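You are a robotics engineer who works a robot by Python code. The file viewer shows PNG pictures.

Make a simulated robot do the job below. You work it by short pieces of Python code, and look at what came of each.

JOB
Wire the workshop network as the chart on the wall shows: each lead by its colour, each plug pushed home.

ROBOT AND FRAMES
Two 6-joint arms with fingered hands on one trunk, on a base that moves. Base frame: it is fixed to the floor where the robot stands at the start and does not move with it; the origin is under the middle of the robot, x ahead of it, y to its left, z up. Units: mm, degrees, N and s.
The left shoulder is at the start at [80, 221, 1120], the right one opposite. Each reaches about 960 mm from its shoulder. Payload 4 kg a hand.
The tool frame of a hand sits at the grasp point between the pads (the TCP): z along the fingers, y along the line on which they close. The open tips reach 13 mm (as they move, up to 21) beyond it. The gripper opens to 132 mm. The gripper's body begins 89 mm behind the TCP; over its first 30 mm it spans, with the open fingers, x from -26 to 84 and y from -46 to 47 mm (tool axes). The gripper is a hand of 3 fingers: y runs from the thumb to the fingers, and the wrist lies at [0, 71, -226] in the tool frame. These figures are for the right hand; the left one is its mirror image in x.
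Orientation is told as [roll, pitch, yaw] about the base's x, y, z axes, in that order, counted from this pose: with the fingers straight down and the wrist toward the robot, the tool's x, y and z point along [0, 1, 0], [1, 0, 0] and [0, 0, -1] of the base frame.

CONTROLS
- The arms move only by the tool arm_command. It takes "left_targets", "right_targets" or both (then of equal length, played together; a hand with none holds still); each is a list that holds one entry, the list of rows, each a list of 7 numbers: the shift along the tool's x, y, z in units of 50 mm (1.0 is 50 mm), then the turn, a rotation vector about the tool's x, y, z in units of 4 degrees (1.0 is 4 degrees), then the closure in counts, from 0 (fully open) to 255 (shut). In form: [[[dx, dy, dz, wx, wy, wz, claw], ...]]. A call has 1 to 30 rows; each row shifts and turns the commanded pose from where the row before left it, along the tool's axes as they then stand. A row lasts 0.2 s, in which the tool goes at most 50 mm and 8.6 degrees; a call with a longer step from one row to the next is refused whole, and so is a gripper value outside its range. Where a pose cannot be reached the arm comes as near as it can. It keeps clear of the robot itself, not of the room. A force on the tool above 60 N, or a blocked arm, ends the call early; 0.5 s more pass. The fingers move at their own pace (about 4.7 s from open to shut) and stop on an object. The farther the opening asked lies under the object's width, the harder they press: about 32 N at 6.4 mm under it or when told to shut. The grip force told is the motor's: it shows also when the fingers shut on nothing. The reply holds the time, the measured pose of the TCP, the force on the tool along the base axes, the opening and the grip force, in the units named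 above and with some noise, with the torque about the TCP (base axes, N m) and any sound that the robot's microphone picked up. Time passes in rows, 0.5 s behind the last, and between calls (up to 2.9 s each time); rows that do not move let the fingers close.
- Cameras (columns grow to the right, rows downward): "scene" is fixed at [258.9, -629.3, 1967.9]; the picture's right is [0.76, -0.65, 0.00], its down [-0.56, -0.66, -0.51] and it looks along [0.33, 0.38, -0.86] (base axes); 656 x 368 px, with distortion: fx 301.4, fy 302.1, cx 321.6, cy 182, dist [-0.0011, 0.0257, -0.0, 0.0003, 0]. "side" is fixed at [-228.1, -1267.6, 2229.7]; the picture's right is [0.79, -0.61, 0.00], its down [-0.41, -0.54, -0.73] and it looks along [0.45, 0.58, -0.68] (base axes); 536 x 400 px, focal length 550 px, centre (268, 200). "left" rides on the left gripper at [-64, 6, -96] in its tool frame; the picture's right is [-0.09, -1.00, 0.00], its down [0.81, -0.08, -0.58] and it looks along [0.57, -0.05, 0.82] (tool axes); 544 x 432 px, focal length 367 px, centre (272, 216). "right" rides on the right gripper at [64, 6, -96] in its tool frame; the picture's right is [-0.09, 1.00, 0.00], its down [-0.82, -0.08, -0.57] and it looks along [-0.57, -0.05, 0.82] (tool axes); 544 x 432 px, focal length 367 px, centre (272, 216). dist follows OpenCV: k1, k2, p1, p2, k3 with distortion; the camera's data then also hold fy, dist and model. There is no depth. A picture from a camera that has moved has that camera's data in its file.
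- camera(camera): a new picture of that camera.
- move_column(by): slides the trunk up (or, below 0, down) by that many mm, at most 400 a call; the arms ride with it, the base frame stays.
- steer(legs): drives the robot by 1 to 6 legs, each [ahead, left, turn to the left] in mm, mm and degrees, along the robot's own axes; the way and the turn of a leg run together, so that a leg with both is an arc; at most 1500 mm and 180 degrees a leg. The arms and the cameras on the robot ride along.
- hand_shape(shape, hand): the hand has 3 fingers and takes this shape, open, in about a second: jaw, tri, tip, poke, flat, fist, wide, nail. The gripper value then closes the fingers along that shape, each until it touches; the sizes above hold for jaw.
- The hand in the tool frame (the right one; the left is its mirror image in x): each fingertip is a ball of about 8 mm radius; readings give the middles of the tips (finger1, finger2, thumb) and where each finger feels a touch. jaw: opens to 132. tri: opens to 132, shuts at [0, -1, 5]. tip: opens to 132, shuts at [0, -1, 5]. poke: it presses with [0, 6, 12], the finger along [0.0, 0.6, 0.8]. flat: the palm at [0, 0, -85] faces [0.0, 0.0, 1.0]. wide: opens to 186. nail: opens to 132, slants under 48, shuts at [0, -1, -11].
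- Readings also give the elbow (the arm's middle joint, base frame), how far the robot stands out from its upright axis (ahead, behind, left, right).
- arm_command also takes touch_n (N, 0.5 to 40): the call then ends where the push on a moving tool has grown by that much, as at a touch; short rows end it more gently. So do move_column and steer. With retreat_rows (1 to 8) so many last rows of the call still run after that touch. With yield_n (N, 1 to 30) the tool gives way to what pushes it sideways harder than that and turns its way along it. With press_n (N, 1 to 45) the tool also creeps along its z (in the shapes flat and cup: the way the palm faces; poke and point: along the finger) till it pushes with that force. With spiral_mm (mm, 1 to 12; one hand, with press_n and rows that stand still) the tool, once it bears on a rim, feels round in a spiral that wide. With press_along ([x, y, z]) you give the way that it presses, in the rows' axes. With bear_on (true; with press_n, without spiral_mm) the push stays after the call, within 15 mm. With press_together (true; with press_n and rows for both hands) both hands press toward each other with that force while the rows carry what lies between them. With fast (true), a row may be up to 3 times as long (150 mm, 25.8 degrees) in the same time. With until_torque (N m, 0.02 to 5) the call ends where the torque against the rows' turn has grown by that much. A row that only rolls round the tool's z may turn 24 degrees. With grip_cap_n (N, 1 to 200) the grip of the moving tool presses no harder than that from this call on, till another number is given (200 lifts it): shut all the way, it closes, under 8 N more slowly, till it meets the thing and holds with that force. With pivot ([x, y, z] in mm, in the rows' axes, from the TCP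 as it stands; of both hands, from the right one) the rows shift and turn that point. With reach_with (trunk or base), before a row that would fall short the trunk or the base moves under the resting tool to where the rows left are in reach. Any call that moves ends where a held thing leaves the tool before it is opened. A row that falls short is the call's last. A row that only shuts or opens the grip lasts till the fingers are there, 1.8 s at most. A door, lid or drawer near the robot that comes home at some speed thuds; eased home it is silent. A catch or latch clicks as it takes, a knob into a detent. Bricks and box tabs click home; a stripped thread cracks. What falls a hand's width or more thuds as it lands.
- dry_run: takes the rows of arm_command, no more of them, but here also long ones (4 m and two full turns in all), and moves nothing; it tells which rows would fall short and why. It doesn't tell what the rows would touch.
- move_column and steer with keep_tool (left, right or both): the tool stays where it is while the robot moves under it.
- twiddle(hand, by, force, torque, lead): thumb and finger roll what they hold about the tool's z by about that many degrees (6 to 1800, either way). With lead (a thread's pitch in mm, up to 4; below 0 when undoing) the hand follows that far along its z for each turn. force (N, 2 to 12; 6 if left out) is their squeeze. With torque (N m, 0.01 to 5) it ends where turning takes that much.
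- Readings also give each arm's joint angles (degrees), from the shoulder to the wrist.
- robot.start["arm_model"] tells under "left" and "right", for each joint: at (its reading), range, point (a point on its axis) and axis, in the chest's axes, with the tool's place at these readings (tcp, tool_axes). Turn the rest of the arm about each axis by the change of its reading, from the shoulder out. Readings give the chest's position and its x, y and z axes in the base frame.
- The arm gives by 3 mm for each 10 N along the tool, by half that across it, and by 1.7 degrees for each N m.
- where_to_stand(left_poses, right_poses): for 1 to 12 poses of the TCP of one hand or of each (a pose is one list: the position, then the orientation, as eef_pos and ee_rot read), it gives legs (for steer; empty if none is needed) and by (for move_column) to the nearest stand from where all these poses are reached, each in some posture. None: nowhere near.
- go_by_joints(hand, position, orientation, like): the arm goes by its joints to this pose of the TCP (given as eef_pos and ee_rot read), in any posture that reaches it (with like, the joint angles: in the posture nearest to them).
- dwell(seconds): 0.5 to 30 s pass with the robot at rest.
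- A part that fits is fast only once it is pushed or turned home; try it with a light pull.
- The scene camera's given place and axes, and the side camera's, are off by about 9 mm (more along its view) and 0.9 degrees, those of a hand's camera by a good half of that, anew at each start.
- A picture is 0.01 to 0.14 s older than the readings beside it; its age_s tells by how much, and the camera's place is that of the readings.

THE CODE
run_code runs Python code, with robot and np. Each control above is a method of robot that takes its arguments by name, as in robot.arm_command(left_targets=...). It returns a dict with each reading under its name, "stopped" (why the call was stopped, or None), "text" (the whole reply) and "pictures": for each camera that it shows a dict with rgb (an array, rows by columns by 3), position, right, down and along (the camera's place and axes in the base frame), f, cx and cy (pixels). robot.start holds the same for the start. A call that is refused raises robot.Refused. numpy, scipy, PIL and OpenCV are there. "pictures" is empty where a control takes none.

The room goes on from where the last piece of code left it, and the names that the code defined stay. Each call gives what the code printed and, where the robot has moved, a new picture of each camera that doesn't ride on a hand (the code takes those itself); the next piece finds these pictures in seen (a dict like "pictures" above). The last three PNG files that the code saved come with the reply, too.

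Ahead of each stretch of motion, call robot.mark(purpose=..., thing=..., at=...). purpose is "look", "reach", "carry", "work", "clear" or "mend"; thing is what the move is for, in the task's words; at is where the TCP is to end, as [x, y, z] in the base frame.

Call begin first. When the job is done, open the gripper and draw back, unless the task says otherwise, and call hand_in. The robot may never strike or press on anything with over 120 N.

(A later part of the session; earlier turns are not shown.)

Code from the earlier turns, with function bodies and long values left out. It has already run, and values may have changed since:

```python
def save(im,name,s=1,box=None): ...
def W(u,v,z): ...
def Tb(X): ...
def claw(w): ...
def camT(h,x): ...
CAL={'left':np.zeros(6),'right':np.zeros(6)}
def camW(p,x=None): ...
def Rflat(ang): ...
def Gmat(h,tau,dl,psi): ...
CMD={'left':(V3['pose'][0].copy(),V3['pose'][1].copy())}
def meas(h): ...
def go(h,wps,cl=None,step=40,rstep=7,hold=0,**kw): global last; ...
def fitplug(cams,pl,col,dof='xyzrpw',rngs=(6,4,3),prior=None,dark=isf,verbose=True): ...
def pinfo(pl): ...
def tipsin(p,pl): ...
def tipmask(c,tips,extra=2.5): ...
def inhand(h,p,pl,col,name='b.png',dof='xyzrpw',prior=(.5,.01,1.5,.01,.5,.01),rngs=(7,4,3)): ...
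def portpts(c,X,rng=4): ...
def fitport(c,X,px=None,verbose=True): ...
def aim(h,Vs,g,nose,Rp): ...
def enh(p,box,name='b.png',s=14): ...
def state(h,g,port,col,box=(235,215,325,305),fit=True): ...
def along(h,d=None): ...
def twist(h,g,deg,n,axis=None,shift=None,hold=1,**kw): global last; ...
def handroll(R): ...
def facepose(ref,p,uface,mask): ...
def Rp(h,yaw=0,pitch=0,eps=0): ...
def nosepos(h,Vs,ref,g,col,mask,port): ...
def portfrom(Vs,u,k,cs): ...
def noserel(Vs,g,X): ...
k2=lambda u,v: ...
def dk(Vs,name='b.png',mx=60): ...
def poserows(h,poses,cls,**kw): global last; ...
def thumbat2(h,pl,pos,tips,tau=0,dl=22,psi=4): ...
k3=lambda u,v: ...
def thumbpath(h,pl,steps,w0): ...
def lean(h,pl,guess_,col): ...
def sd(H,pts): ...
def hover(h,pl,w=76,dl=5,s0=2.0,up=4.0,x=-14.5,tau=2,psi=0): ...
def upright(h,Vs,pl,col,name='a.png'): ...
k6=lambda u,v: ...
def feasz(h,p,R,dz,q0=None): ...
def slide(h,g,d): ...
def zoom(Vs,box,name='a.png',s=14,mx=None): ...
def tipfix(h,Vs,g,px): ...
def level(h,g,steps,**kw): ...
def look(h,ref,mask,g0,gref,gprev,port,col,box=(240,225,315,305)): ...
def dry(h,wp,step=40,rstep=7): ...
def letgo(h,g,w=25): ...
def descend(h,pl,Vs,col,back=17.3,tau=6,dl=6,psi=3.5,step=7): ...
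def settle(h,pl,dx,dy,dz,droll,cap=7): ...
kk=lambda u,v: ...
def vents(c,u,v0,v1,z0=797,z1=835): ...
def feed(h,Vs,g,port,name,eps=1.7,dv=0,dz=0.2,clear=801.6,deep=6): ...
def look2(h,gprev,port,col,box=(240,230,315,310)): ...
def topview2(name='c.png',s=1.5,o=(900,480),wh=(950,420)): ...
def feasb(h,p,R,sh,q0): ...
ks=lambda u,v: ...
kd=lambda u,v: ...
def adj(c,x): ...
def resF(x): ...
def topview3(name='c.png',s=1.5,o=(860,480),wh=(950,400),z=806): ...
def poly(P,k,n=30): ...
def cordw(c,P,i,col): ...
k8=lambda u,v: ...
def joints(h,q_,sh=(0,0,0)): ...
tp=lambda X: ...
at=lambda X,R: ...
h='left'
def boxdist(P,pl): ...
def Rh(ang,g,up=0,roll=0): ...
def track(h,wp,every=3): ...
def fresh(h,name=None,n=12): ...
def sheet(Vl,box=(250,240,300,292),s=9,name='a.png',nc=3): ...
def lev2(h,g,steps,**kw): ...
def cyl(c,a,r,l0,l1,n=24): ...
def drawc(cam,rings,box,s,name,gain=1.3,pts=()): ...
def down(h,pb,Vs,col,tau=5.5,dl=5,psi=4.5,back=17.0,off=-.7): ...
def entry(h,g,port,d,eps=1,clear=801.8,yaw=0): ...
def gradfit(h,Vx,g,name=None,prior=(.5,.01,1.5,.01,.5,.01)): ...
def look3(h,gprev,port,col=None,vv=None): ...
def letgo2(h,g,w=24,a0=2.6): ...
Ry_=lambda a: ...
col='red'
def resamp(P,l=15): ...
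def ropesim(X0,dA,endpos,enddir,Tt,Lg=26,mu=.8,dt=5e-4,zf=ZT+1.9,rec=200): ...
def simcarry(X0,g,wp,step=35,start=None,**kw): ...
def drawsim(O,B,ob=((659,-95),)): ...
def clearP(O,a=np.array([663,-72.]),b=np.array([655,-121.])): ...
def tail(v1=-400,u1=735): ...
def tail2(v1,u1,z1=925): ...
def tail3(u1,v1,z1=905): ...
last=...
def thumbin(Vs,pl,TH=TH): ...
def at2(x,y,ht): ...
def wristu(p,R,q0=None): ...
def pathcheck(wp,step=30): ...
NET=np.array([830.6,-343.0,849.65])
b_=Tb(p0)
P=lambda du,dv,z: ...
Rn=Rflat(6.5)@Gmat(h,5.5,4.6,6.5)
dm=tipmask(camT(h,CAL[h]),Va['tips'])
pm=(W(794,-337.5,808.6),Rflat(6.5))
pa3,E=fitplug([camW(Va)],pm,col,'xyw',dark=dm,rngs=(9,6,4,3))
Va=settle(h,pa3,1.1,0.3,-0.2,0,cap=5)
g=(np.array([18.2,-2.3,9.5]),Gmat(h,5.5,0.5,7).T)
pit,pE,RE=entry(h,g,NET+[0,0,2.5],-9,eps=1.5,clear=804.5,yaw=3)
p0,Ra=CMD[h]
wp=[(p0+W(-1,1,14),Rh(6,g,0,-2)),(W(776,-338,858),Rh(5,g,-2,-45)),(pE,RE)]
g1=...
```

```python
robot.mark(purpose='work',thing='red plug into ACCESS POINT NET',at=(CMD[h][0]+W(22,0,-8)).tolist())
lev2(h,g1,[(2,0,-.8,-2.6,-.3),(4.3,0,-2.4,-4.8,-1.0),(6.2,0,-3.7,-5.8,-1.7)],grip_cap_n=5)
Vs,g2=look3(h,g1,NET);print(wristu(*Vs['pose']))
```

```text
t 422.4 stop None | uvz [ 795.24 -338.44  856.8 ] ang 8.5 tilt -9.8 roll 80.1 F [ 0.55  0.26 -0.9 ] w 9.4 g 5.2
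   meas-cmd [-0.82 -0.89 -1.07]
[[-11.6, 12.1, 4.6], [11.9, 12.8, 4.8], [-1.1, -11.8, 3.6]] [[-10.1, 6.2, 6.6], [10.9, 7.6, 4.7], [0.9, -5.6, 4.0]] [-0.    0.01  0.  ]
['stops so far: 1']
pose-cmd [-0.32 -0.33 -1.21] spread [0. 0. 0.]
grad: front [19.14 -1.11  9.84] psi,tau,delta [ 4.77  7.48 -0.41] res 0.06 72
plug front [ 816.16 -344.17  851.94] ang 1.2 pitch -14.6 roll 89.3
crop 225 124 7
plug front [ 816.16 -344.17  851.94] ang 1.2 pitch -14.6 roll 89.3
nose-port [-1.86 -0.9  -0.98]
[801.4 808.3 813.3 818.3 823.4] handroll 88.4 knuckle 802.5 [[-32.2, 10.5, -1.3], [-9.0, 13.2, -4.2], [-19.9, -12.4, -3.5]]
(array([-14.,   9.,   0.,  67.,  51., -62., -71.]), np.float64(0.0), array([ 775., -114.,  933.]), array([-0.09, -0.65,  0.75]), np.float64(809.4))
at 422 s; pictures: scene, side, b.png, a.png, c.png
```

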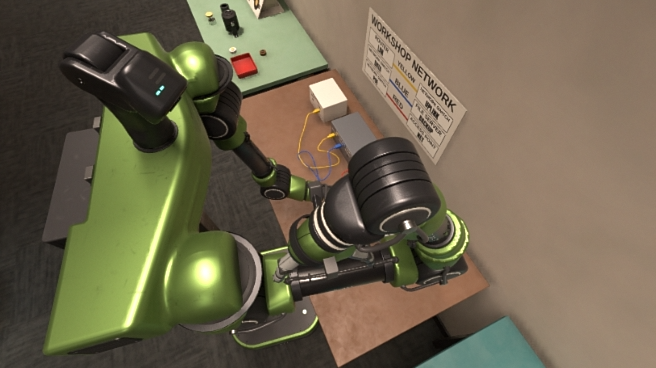

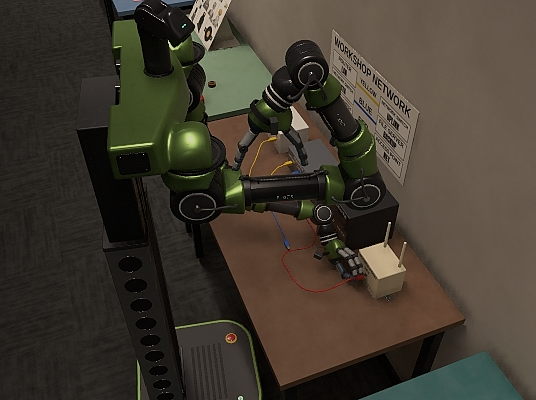

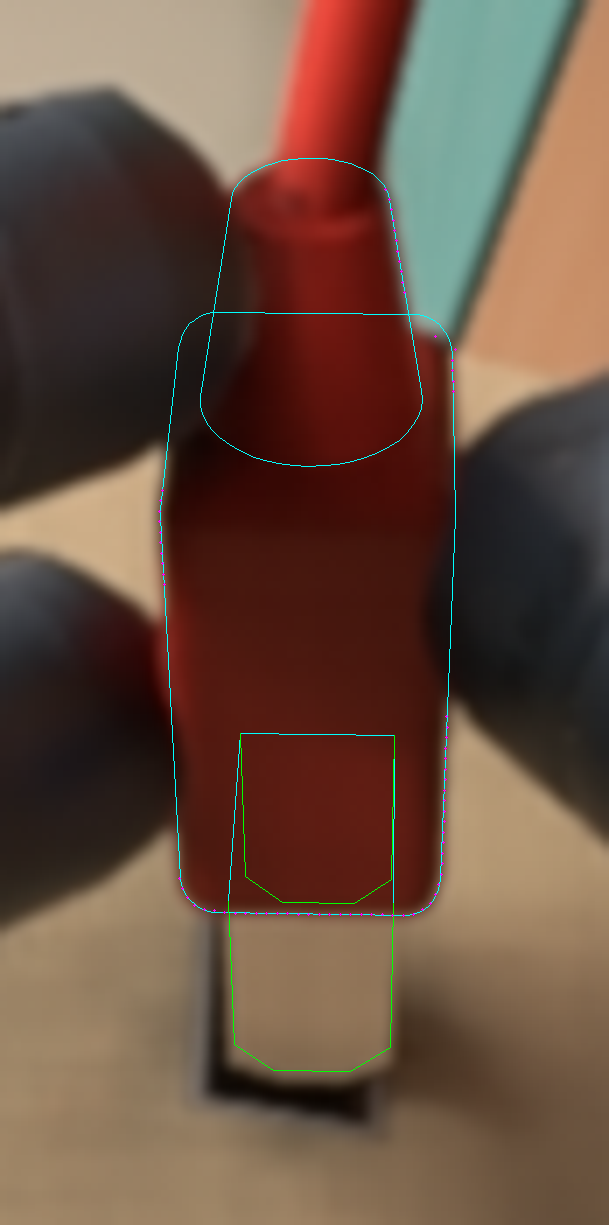

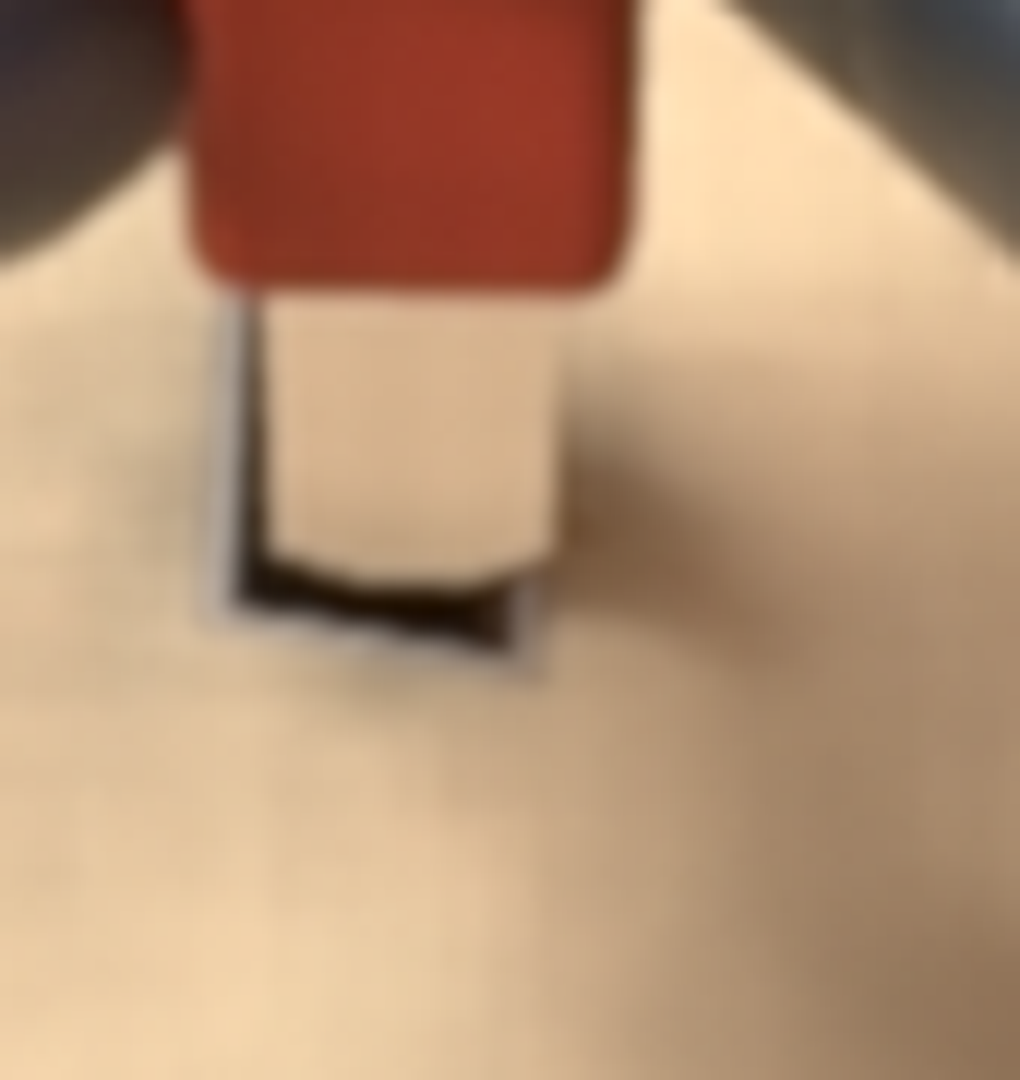

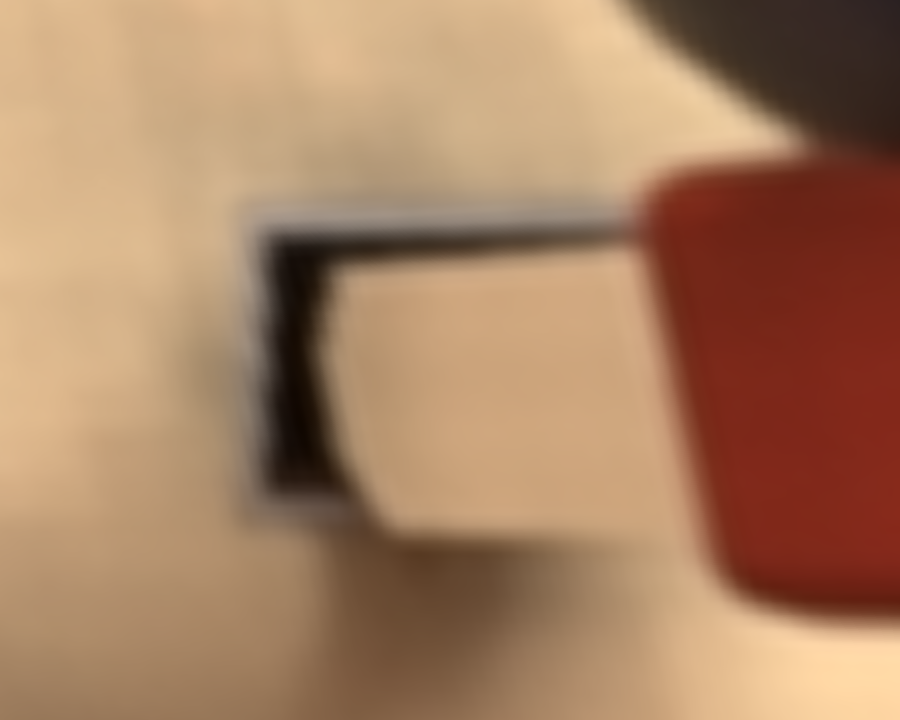

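```python
lev2(h,g2,[(0.3,.5,.25,0,-.4)]+[(0.3+1.15*i,.5,.25,0,-.4) for i in range(1,7)],touch_n=5)
Vs,g3=look3(h,g2,NET)
```

```text
t 424.6 stop stopped in row 7 (left hand): the force on the tool changed by as much as was asked; the commanded pose now lies on the row's line, as far along as the tool got | uvz [ 799.75 -338.18  855.5 ] ang 9.0 tilt -9.9 roll 80.0 F [-0.33  0.42  0.8 ] w 9.3 g 5.1
   meas-cmd [-3.44 -0.55 -1.65]
[[-11.6, 12.1, 4.6], [11.9, 12.8, 4.8], [0.0, -13.4, 4.2]] [[-10.7, 5.9, 6.4], [10.3, 6.7, 4.9], [0.7, -6.3, 3.0]] [-0.01 -0.   -0.03]
['stops so far: 1', "stopped in row 7 (left hand): the force on the tool changed by as much as was asked; the commanded pose now lies on the row's line, as far along as the tool got"]
pose-cmd [0.56 1.14 0.78] spread [0. 0. 0.]
grad: front [18.61 -0.46  9.91] psi,tau,delta [ 2.35  7.72 -0.08] res 0.11 80
plug front [ 820.4  -342.82  853.17] ang 1.2 pitch -12.4 roll 90.0
crop 227 122 7
plug front [ 820.4  -342.82  853.17] ang 1.2 pitch -12.4 roll 90.0
nose-port [2.5  0.44 0.72]
[800.7 809.1 814.1 819.  824.2] handroll 88.7 knuckle 802.9 [[-31.1, 11.3, -1.2], [-7.9, 12.9, -4.2], [-18.7, -13.7, -3.1]]
at 425 s; pictures: scene, side, b.png, a.png, c.png
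```

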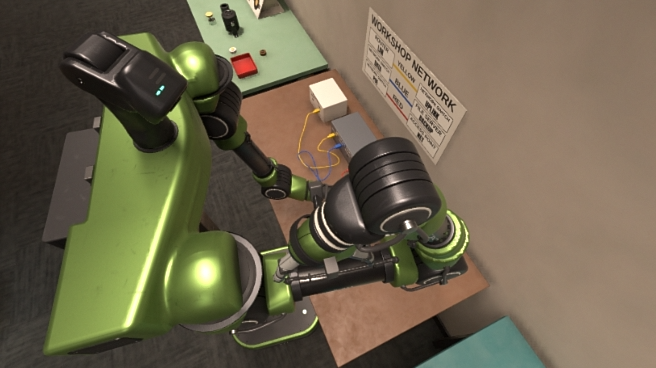

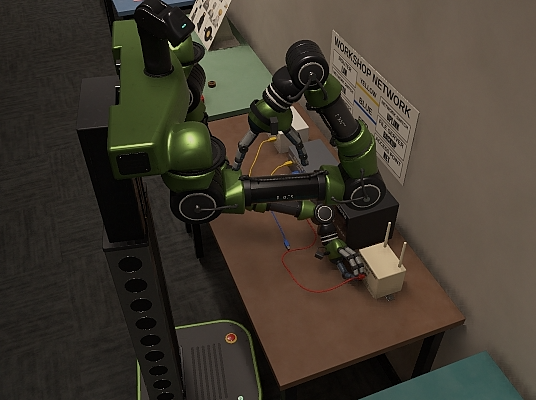

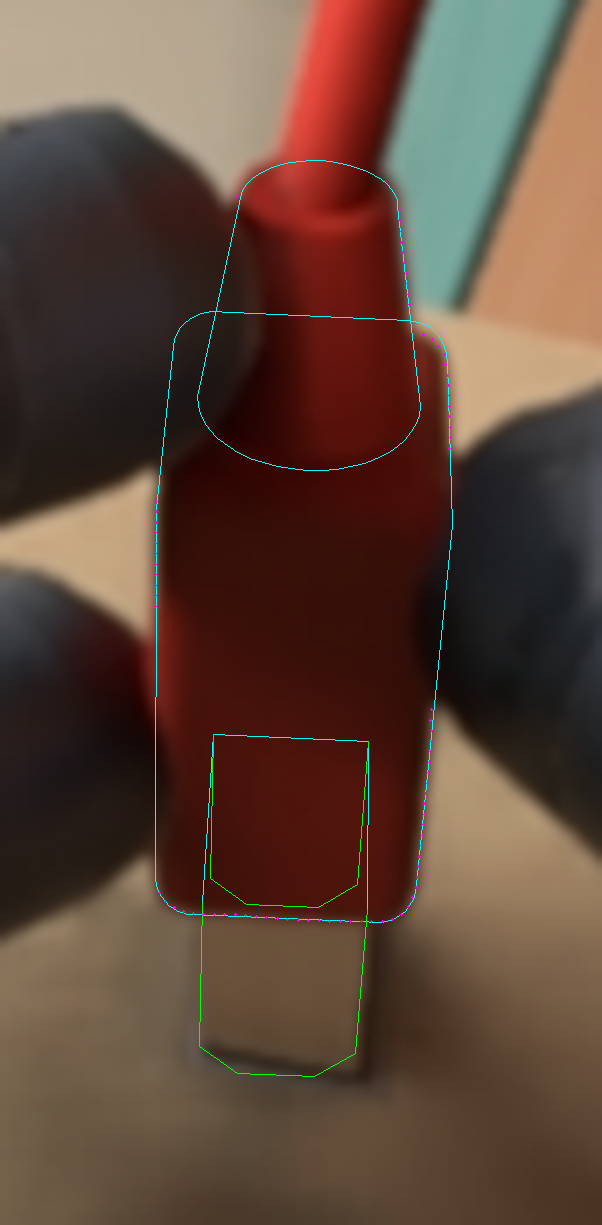

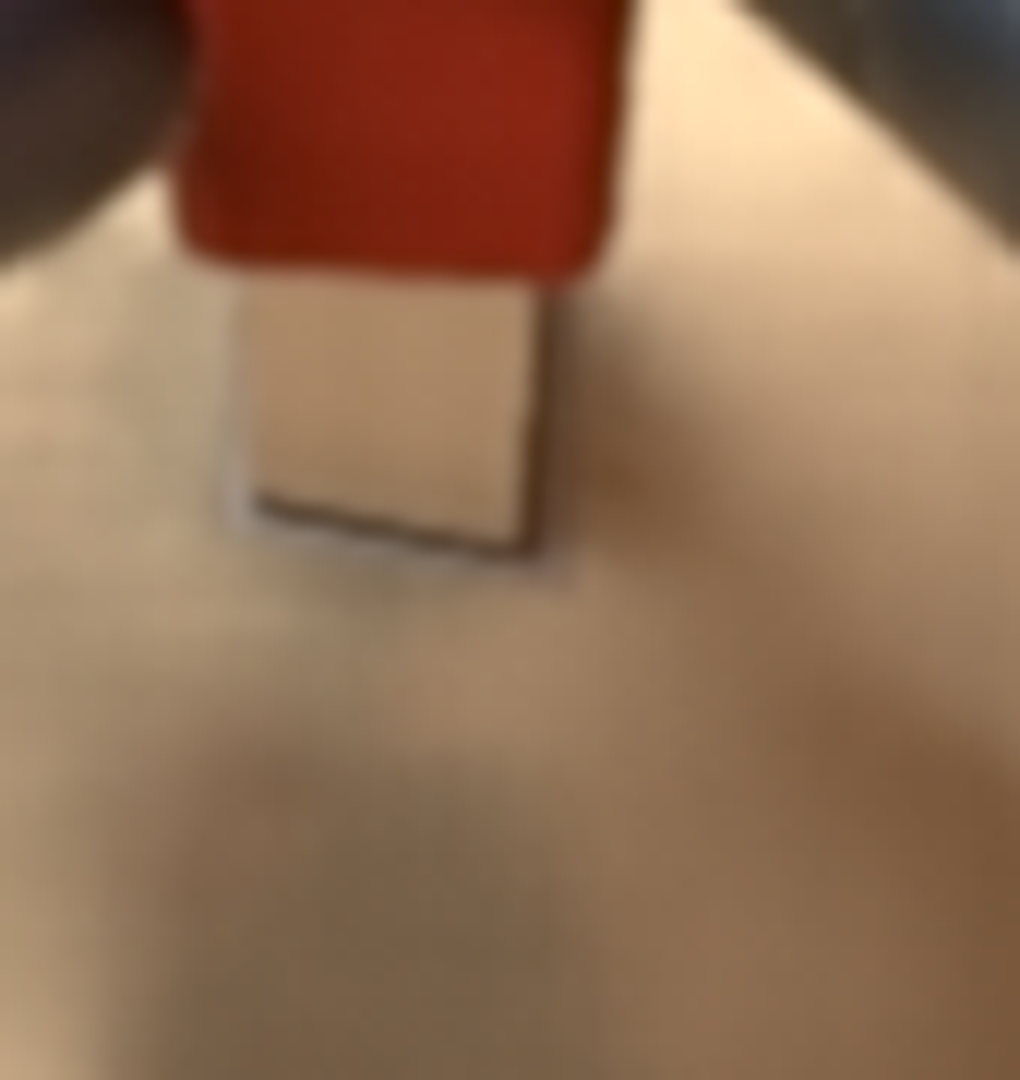

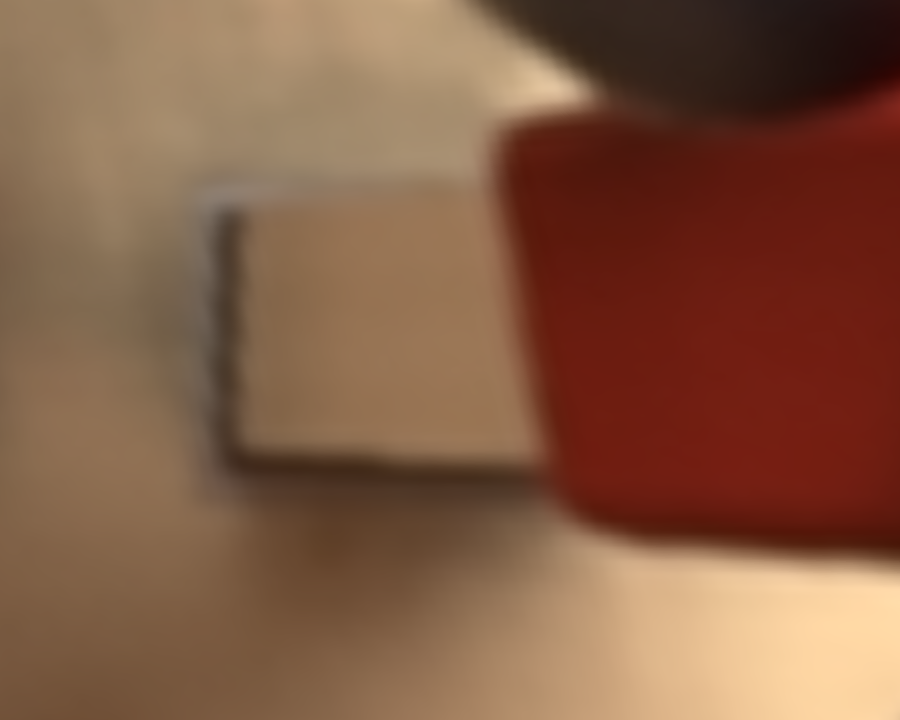

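```python
lev2(h,g3,[(0.3*i+0.04*i*i,0,0,1.1*i,max(0,0.68*i-1.2)) for i in range(1,8)],touch_n=5)
Vs,g4=look3(h,g3,NET);print(wristu(*Vs['pose']))
```

```text
t 426.4 stop None | uvz [ 799.79 -339.42  854.1 ] ang 8.6 tilt -2.0 roll 86.0 F [-5.54  0.8  -0.7 ] w 9.3 g 5.3
   meas-cmd [-3.08 -1.25  0.5 ]
[[-11.6, 12.1, 4.6], [11.9, 12.8, 4.8], [0.0, -13.4, 4.2]] [[-10.1, 6.3, 6.8], [11.0, 5.7, 5.4], [0.4, -6.3, 4.5]] [ 0.    0.   -0.03]
['stops so far: 1']
pose-cmd [-2.12 -0.12 -0.47] spread [0. 0. 0.]
grad: front [17.82 -0.88  9.26] psi,tau,delta [4.13 6.74 2.92] res 0.11 84
plug front [ 820.66 -343.55  850.05] ang 2.0 pitch -6.3 roll 89.7
crop 227 120 7
plug front [ 820.66 -343.55  850.05] ang 2.0 pitch -6.3 roll 89.7
nose-port [ 2.98 -0.11 -1.02]
[807.5 812.5 817.4 822.6] handroll 86.5 knuckle 799.0 [[-30.6, 11.0, -0.5], [-7.3, 13.4, -3.0], [-17.4, -13.5, -3.6]]
(array([-15.,   9.,   0.,  68.,  46., -58., -74.]), np.float64(0.0), array([ 771., -118.,  937.]), array([-0.16, -0.7 ,  0.7 ]), np.float64(807.3))
at 426 s; pictures: scene, side, b.png, a.png, c.png
```

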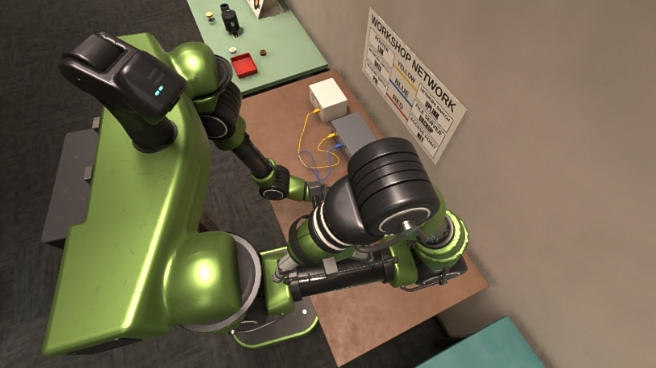

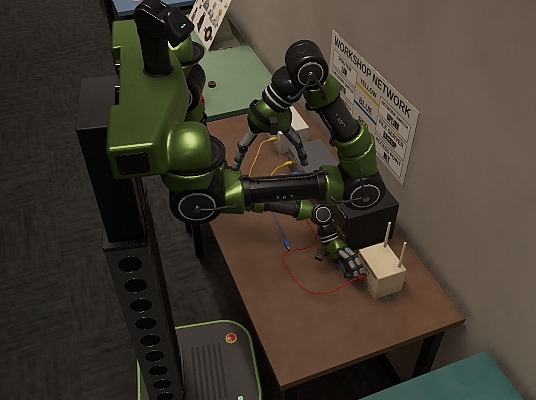

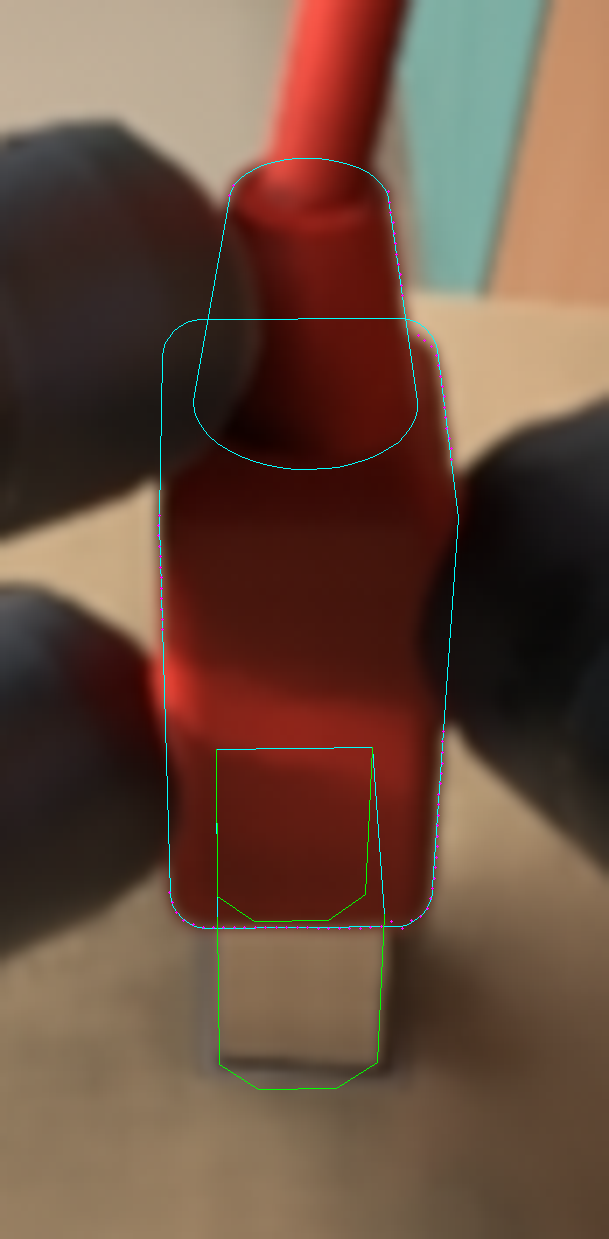

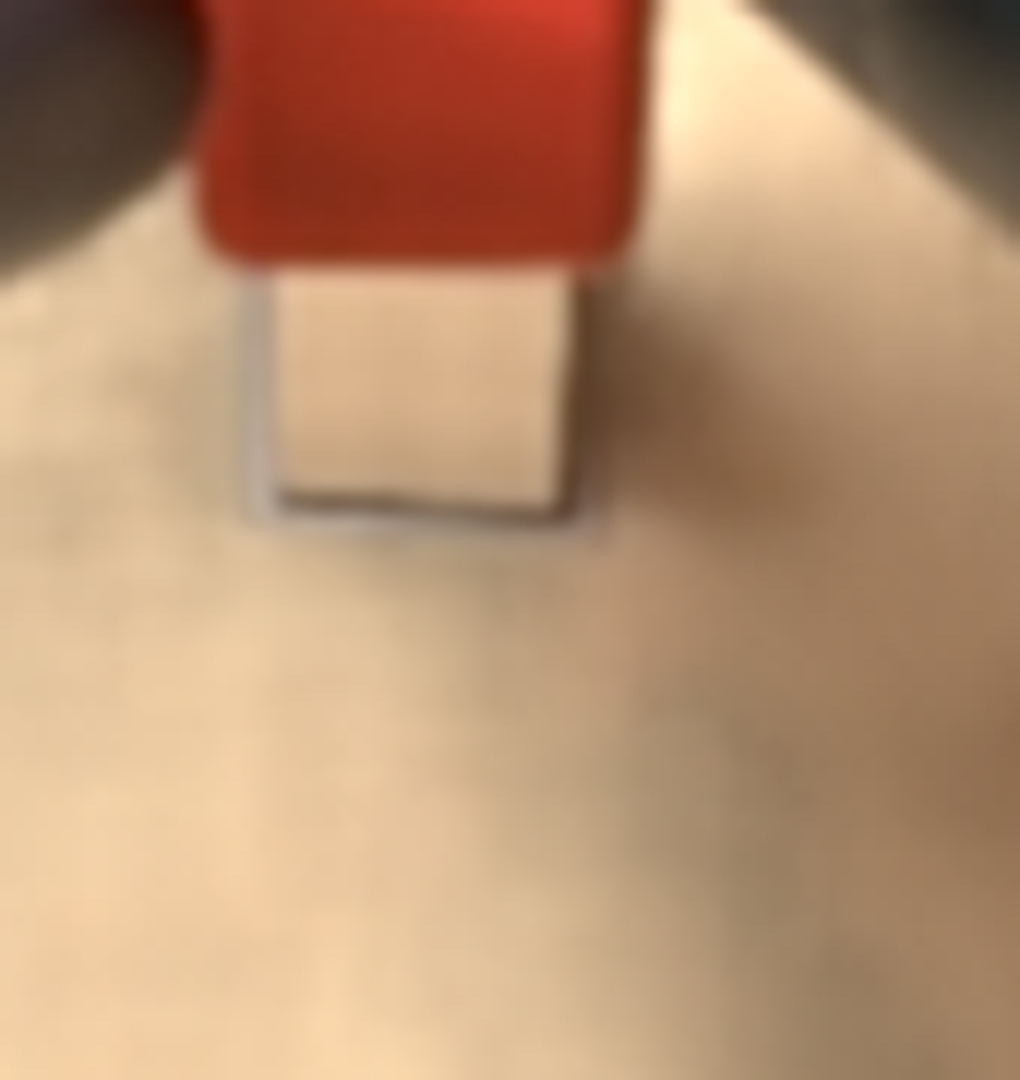

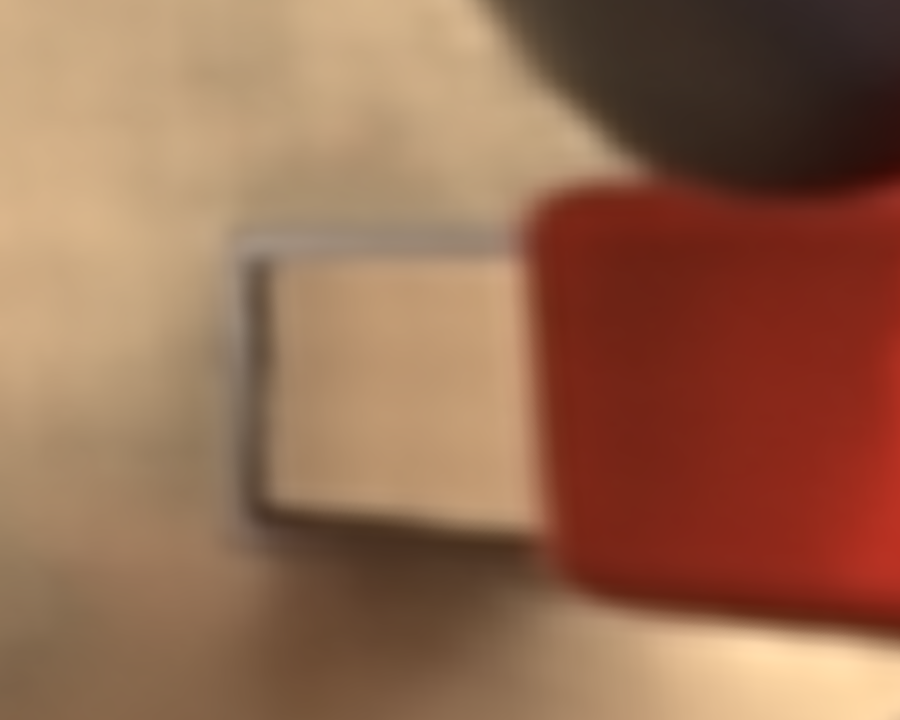

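```python
lev2(h,g4,[(1.4*i-1.6,0.14*min(i,6),0.03*i,0.95*min(i,3.5),0.8*min(i,3.3)) for i in range(1,12)],touch_n=11,grip_cap_n=11)
Vs,g5=look3(h,g4,NET);print(wristu(*Vs['pose']))
```

```text
t 429.1 stop stopped in row 11 (left hand): the force on the tool changed by as much as was asked; the commanded pose now lies on the row's line, as far along as the tool got | uvz [ 807.73 -336.61  850.8 ] ang 8.0 tilt 1.8 roll 84.2 F [-0.81  1.01 -0.7 ] w 8.7 g 11.0
   meas-cmd [-9.07 -0.34 -0.82]
[[-12.9, 11.1, 5.4], [12.1, 11.8, 4.1], [-0.1, -11.6, 4.0]] [[-9.9, 6.2, 5.5], [11.1, 7.3, 4.7], [0.4, -6.3, 3.0]] [-0.04  0.01 -0.05]
['stops so far: 1', "stopped in row 11 (left hand): the force on the tool changed by as much as was asked; the commanded pose now lies on the row's line, as far along as the tool got"]
pose-cmd [ 0.72  0.07 -0.08] spread [0. 0. 0.]
grad: front [18.4  -0.22  8.89] psi,tau,delta [2.25 5.93 3.74] res 0.15 66
plug front [ 828.66 -342.62  850.15] ang 2.2 pitch -0.6 roll 88.0
crop 227 122 7
plug front [ 828.66 -342.62  850.15] ang 2.2 pitch -0.6 roll 88.0
nose-port [11.05  0.88  0.37]
[801.6 805.  808.9 823.9] handroll 84.4 knuckle 799.1 [[-31.8, 10.3, 0.5], [-7.2, 12.0, -3.3], [-18.5, -11.8, -3.7]]
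(array([-15.,   9.,   0.,  70.,  43., -57., -74.]), np.float64(0.0), array([ 776., -121.,  943.]), array([-0.2 , -0.72,  0.67]), np.float64(812.5))
at 429 s; pictures: scene, side, b.png, a.png, c.png
```

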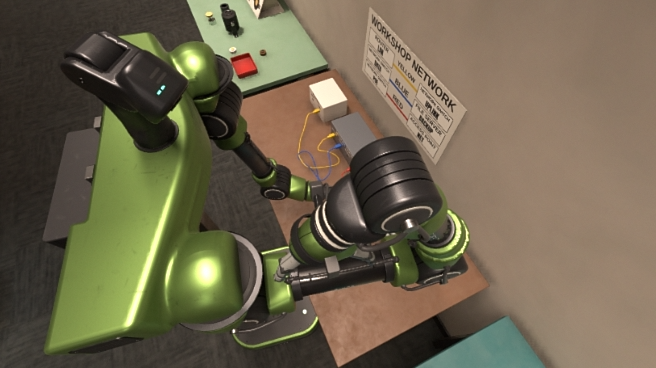

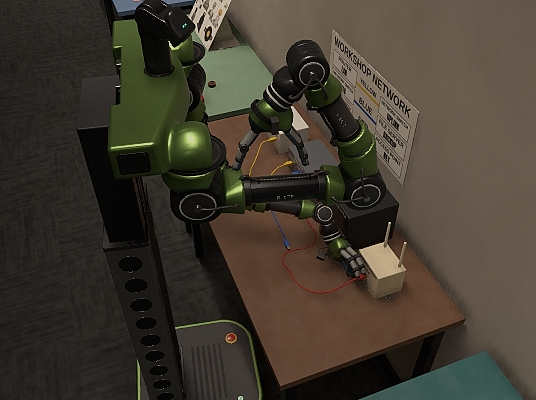

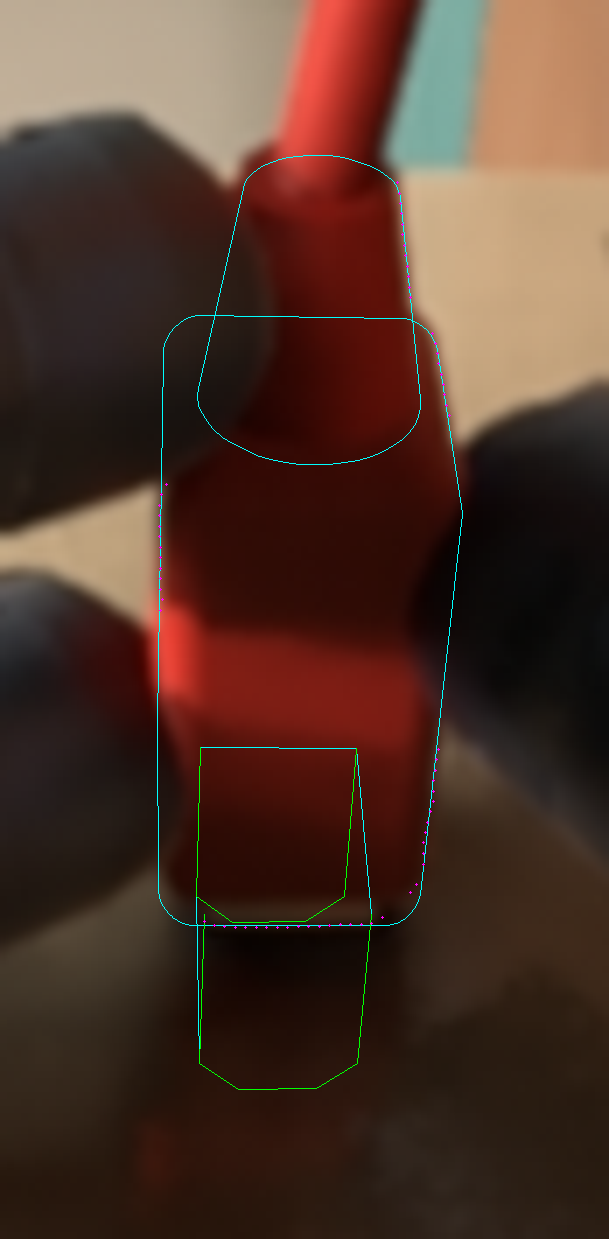

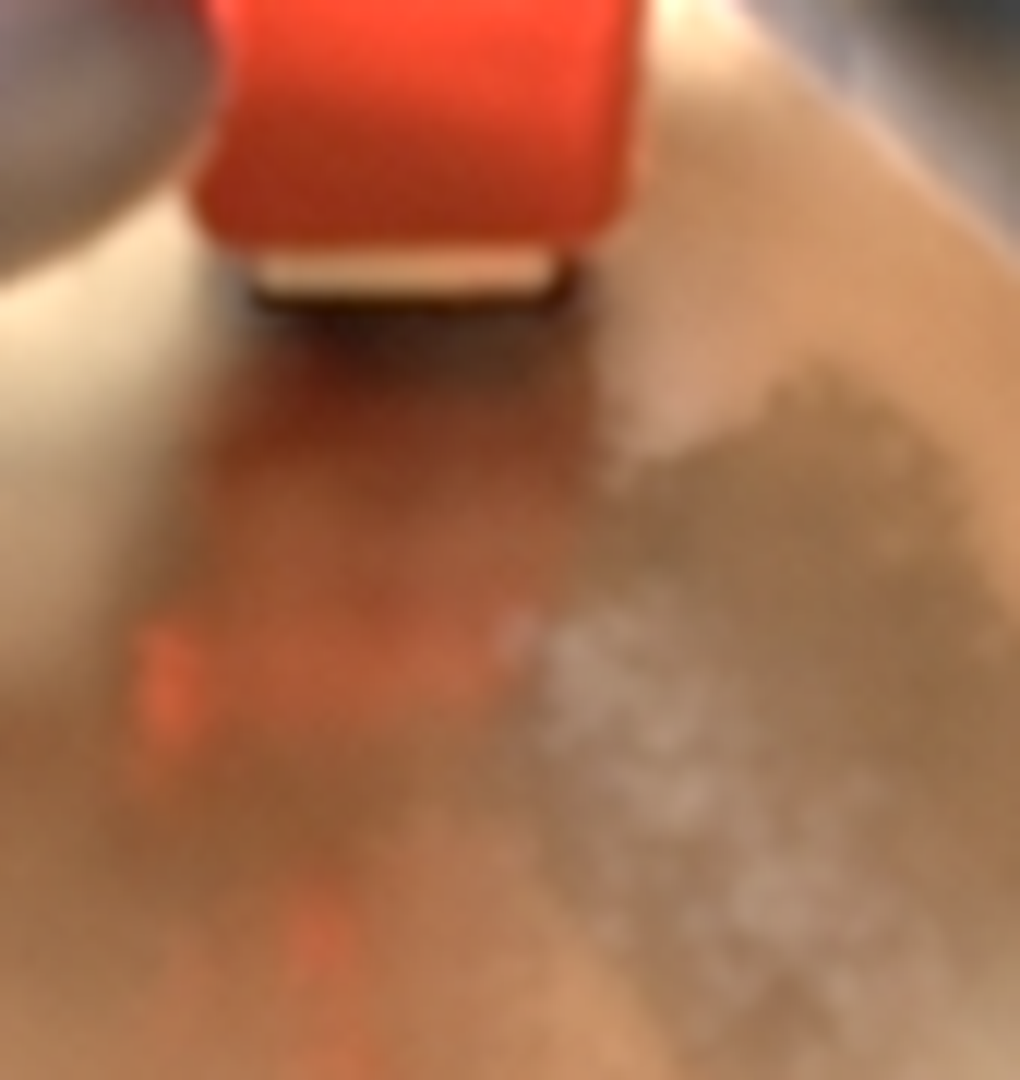

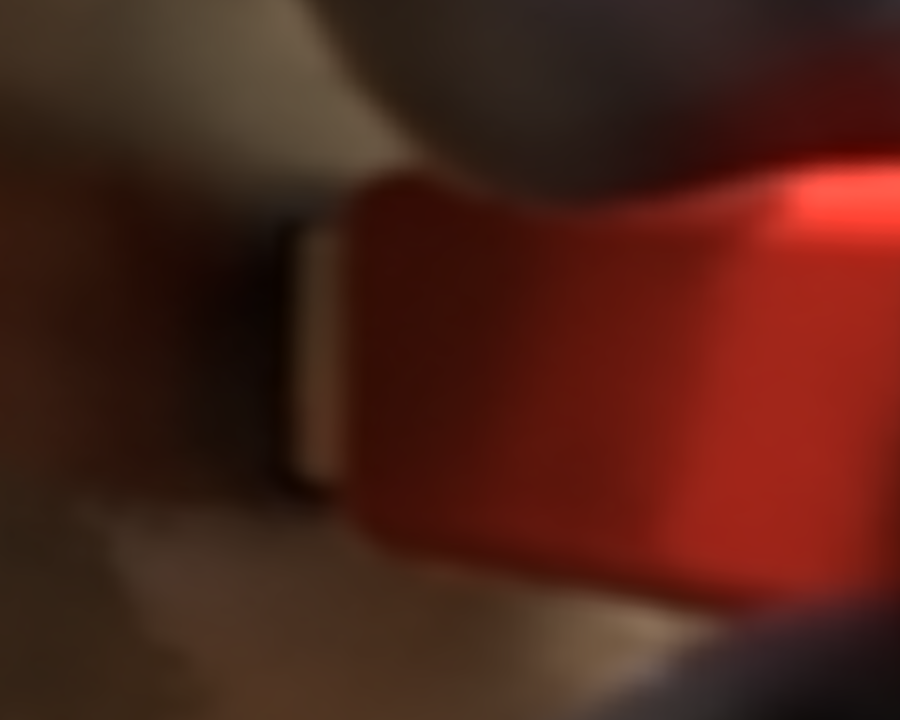

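```python
lev2(h,g5,[(a,0,.2,0,0) for a in (1.5,4,6.5,8.5,10.5,12,13)],grip_cap_n=18)
Vs=fresh(h,'b.png');zoom(Vs,(235,230,320,320),s=12)
```

```text
t 430.8 stop None | uvz [ 810.97 -337.02  850.  ] ang 7.5 tilt 1.7 roll 83.9 F [-20.14   1.99   0.2 ] w 9.1 g 18.0
   meas-cmd [-9.48  0.03 -0.62]
[[-11.5, 9.9, 3.9], [12.1, 11.8, 4.1], [-0.1, -11.6, 4.0]] [[-8.8, 7.0, 4.9], [11.4, 6.9, 5.3], [-0.5, -5.7, 2.7]] [-0.05 -0.09 -0.18]
['heard: snap', 'stops so far: 1']
pose-cmd [-8.47  0.55 -0.31] spread [0. 0. 0.]
at 431 s; pictures: scene, side, b.png, a.png
```

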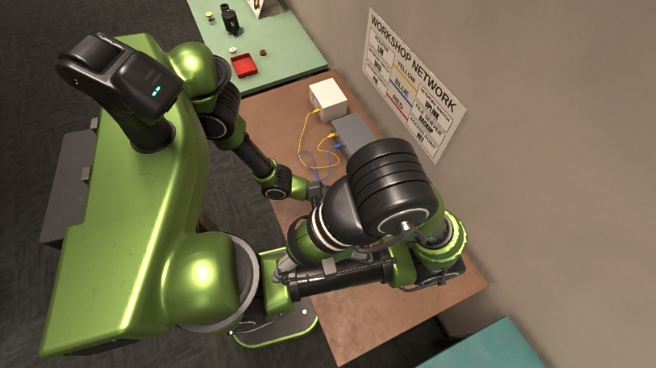

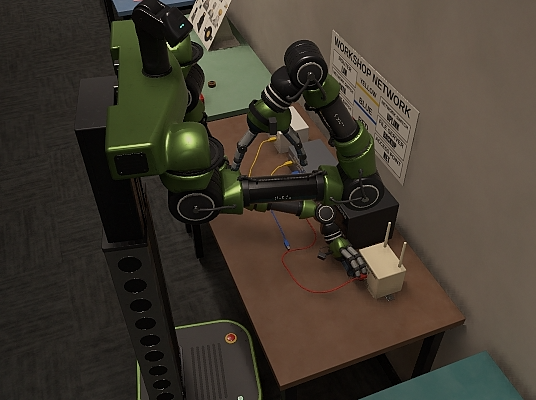

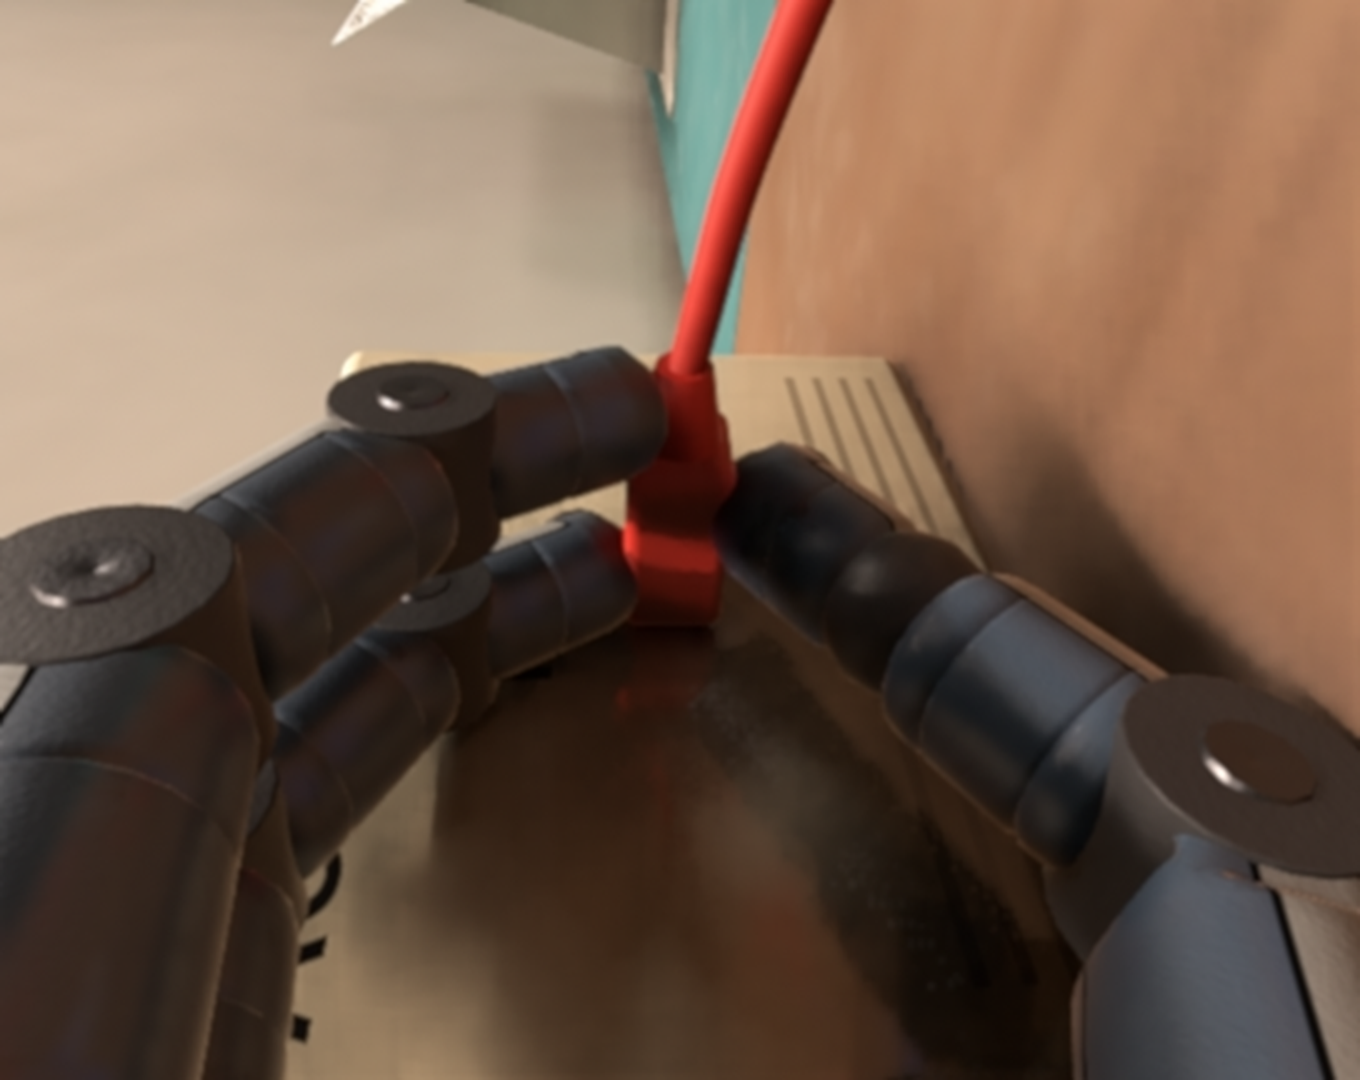

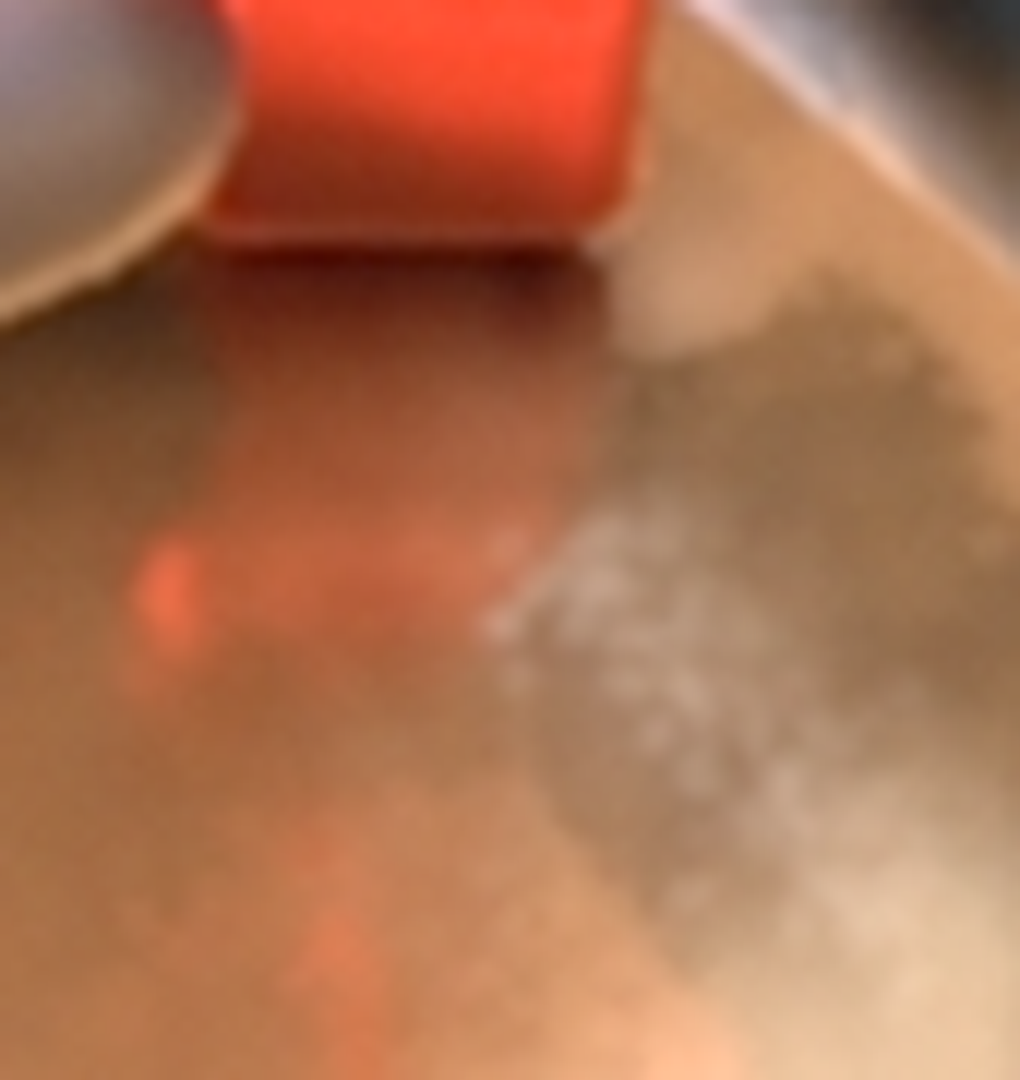

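```python
lev2(h,g5,[(-6,0,0,0,0),(-11,0,0,0,0),(-12.8,0,0,0,0)],grip_cap_n=10)
Vs=fresh(h);zoom(Vs,(235,230,320,320),s=12)
L=letgo2(h,g5)
for p,R in L: print(Tb(p).round(0),wristu(p,R))
```

```text
t 431.9 stop None | uvz [ 809.36 -336.14  851.1 ] ang 8.5 tilt 1.8 roll 84.2 F [ 4.08  0.66 -3.8 ] w 9.1 g 9.9
   meas-cmd [1.47 1.1  0.37]
[[-12.0, 10.4, 5.3], [12.1, 11.8, 4.1], [0.0, -12.7, 4.3]] [[-10.7, 4.7, 6.2], [10.4, 5.2, 4.9], [0.5, -6.4, 4.0]] [-0.03  0.   -0.03]
['stops so far: 1']
pose-cmd [2.23 1.8  0.57] spread [0. 0. 0.]
[ 811. -336.  852.] (array([-15.,   9.,   0.,  70.,  41., -58., -73.]), np.float64(0.0), array([ 778., -123.,  950.]), array([-0.21, -0.74,  0.64]), np.float64(815.0))
[ 811. -336.  852.] (array([-16.,   9.,   0.,  73.,  35., -61., -68.]), np.float64(0.0), array([ 778., -130.,  965.]), array([-0.3 , -0.77,  0.57]), np.float64(816.9))
[ 810. -334.  853.] (array([-17.,   9.,   0.,  76.,  29., -64., -64.]), np.float64(0.0), array([ 777., -138.,  981.]), array([-0.37, -0.8 ,  0.48]), np.float64(819.2))
[ 808. -328.  855.] (array([-18.,   8.,   0.,  80.,  23., -69., -60.]), np.float64(0.0), array([ 774., -144., 1000.]), array([-0.43, -0.82,  0.39]), np.float64(819.2))
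[ 803. -318.  861.] (array([-19.,   8.,   0.,  85.,  17., -75., -57.]), np.float64(0.0), array([ 769., -150., 1024.]), array([-0.49, -0.82,  0.29]), np.float64(816.6))
[ 797. -310.  867.] (array([-20.,   8.,   0.,  89.,  11., -82., -54.]), np.float64(0.0), array([ 763., -160., 1048.]), array([-0.52, -0.83,  0.19]), np.float64(811.9))
[ 792. -308.  872.] (array([-22.,   8.,   0.,  91.,   7., -86., -52.]), np.float64(0.0), array([ 758., -170., 1062.]), array([-0.55, -0.83,  0.12]), np.float64(808.1))
at 432 s; pictures: scene, side, a.png
```

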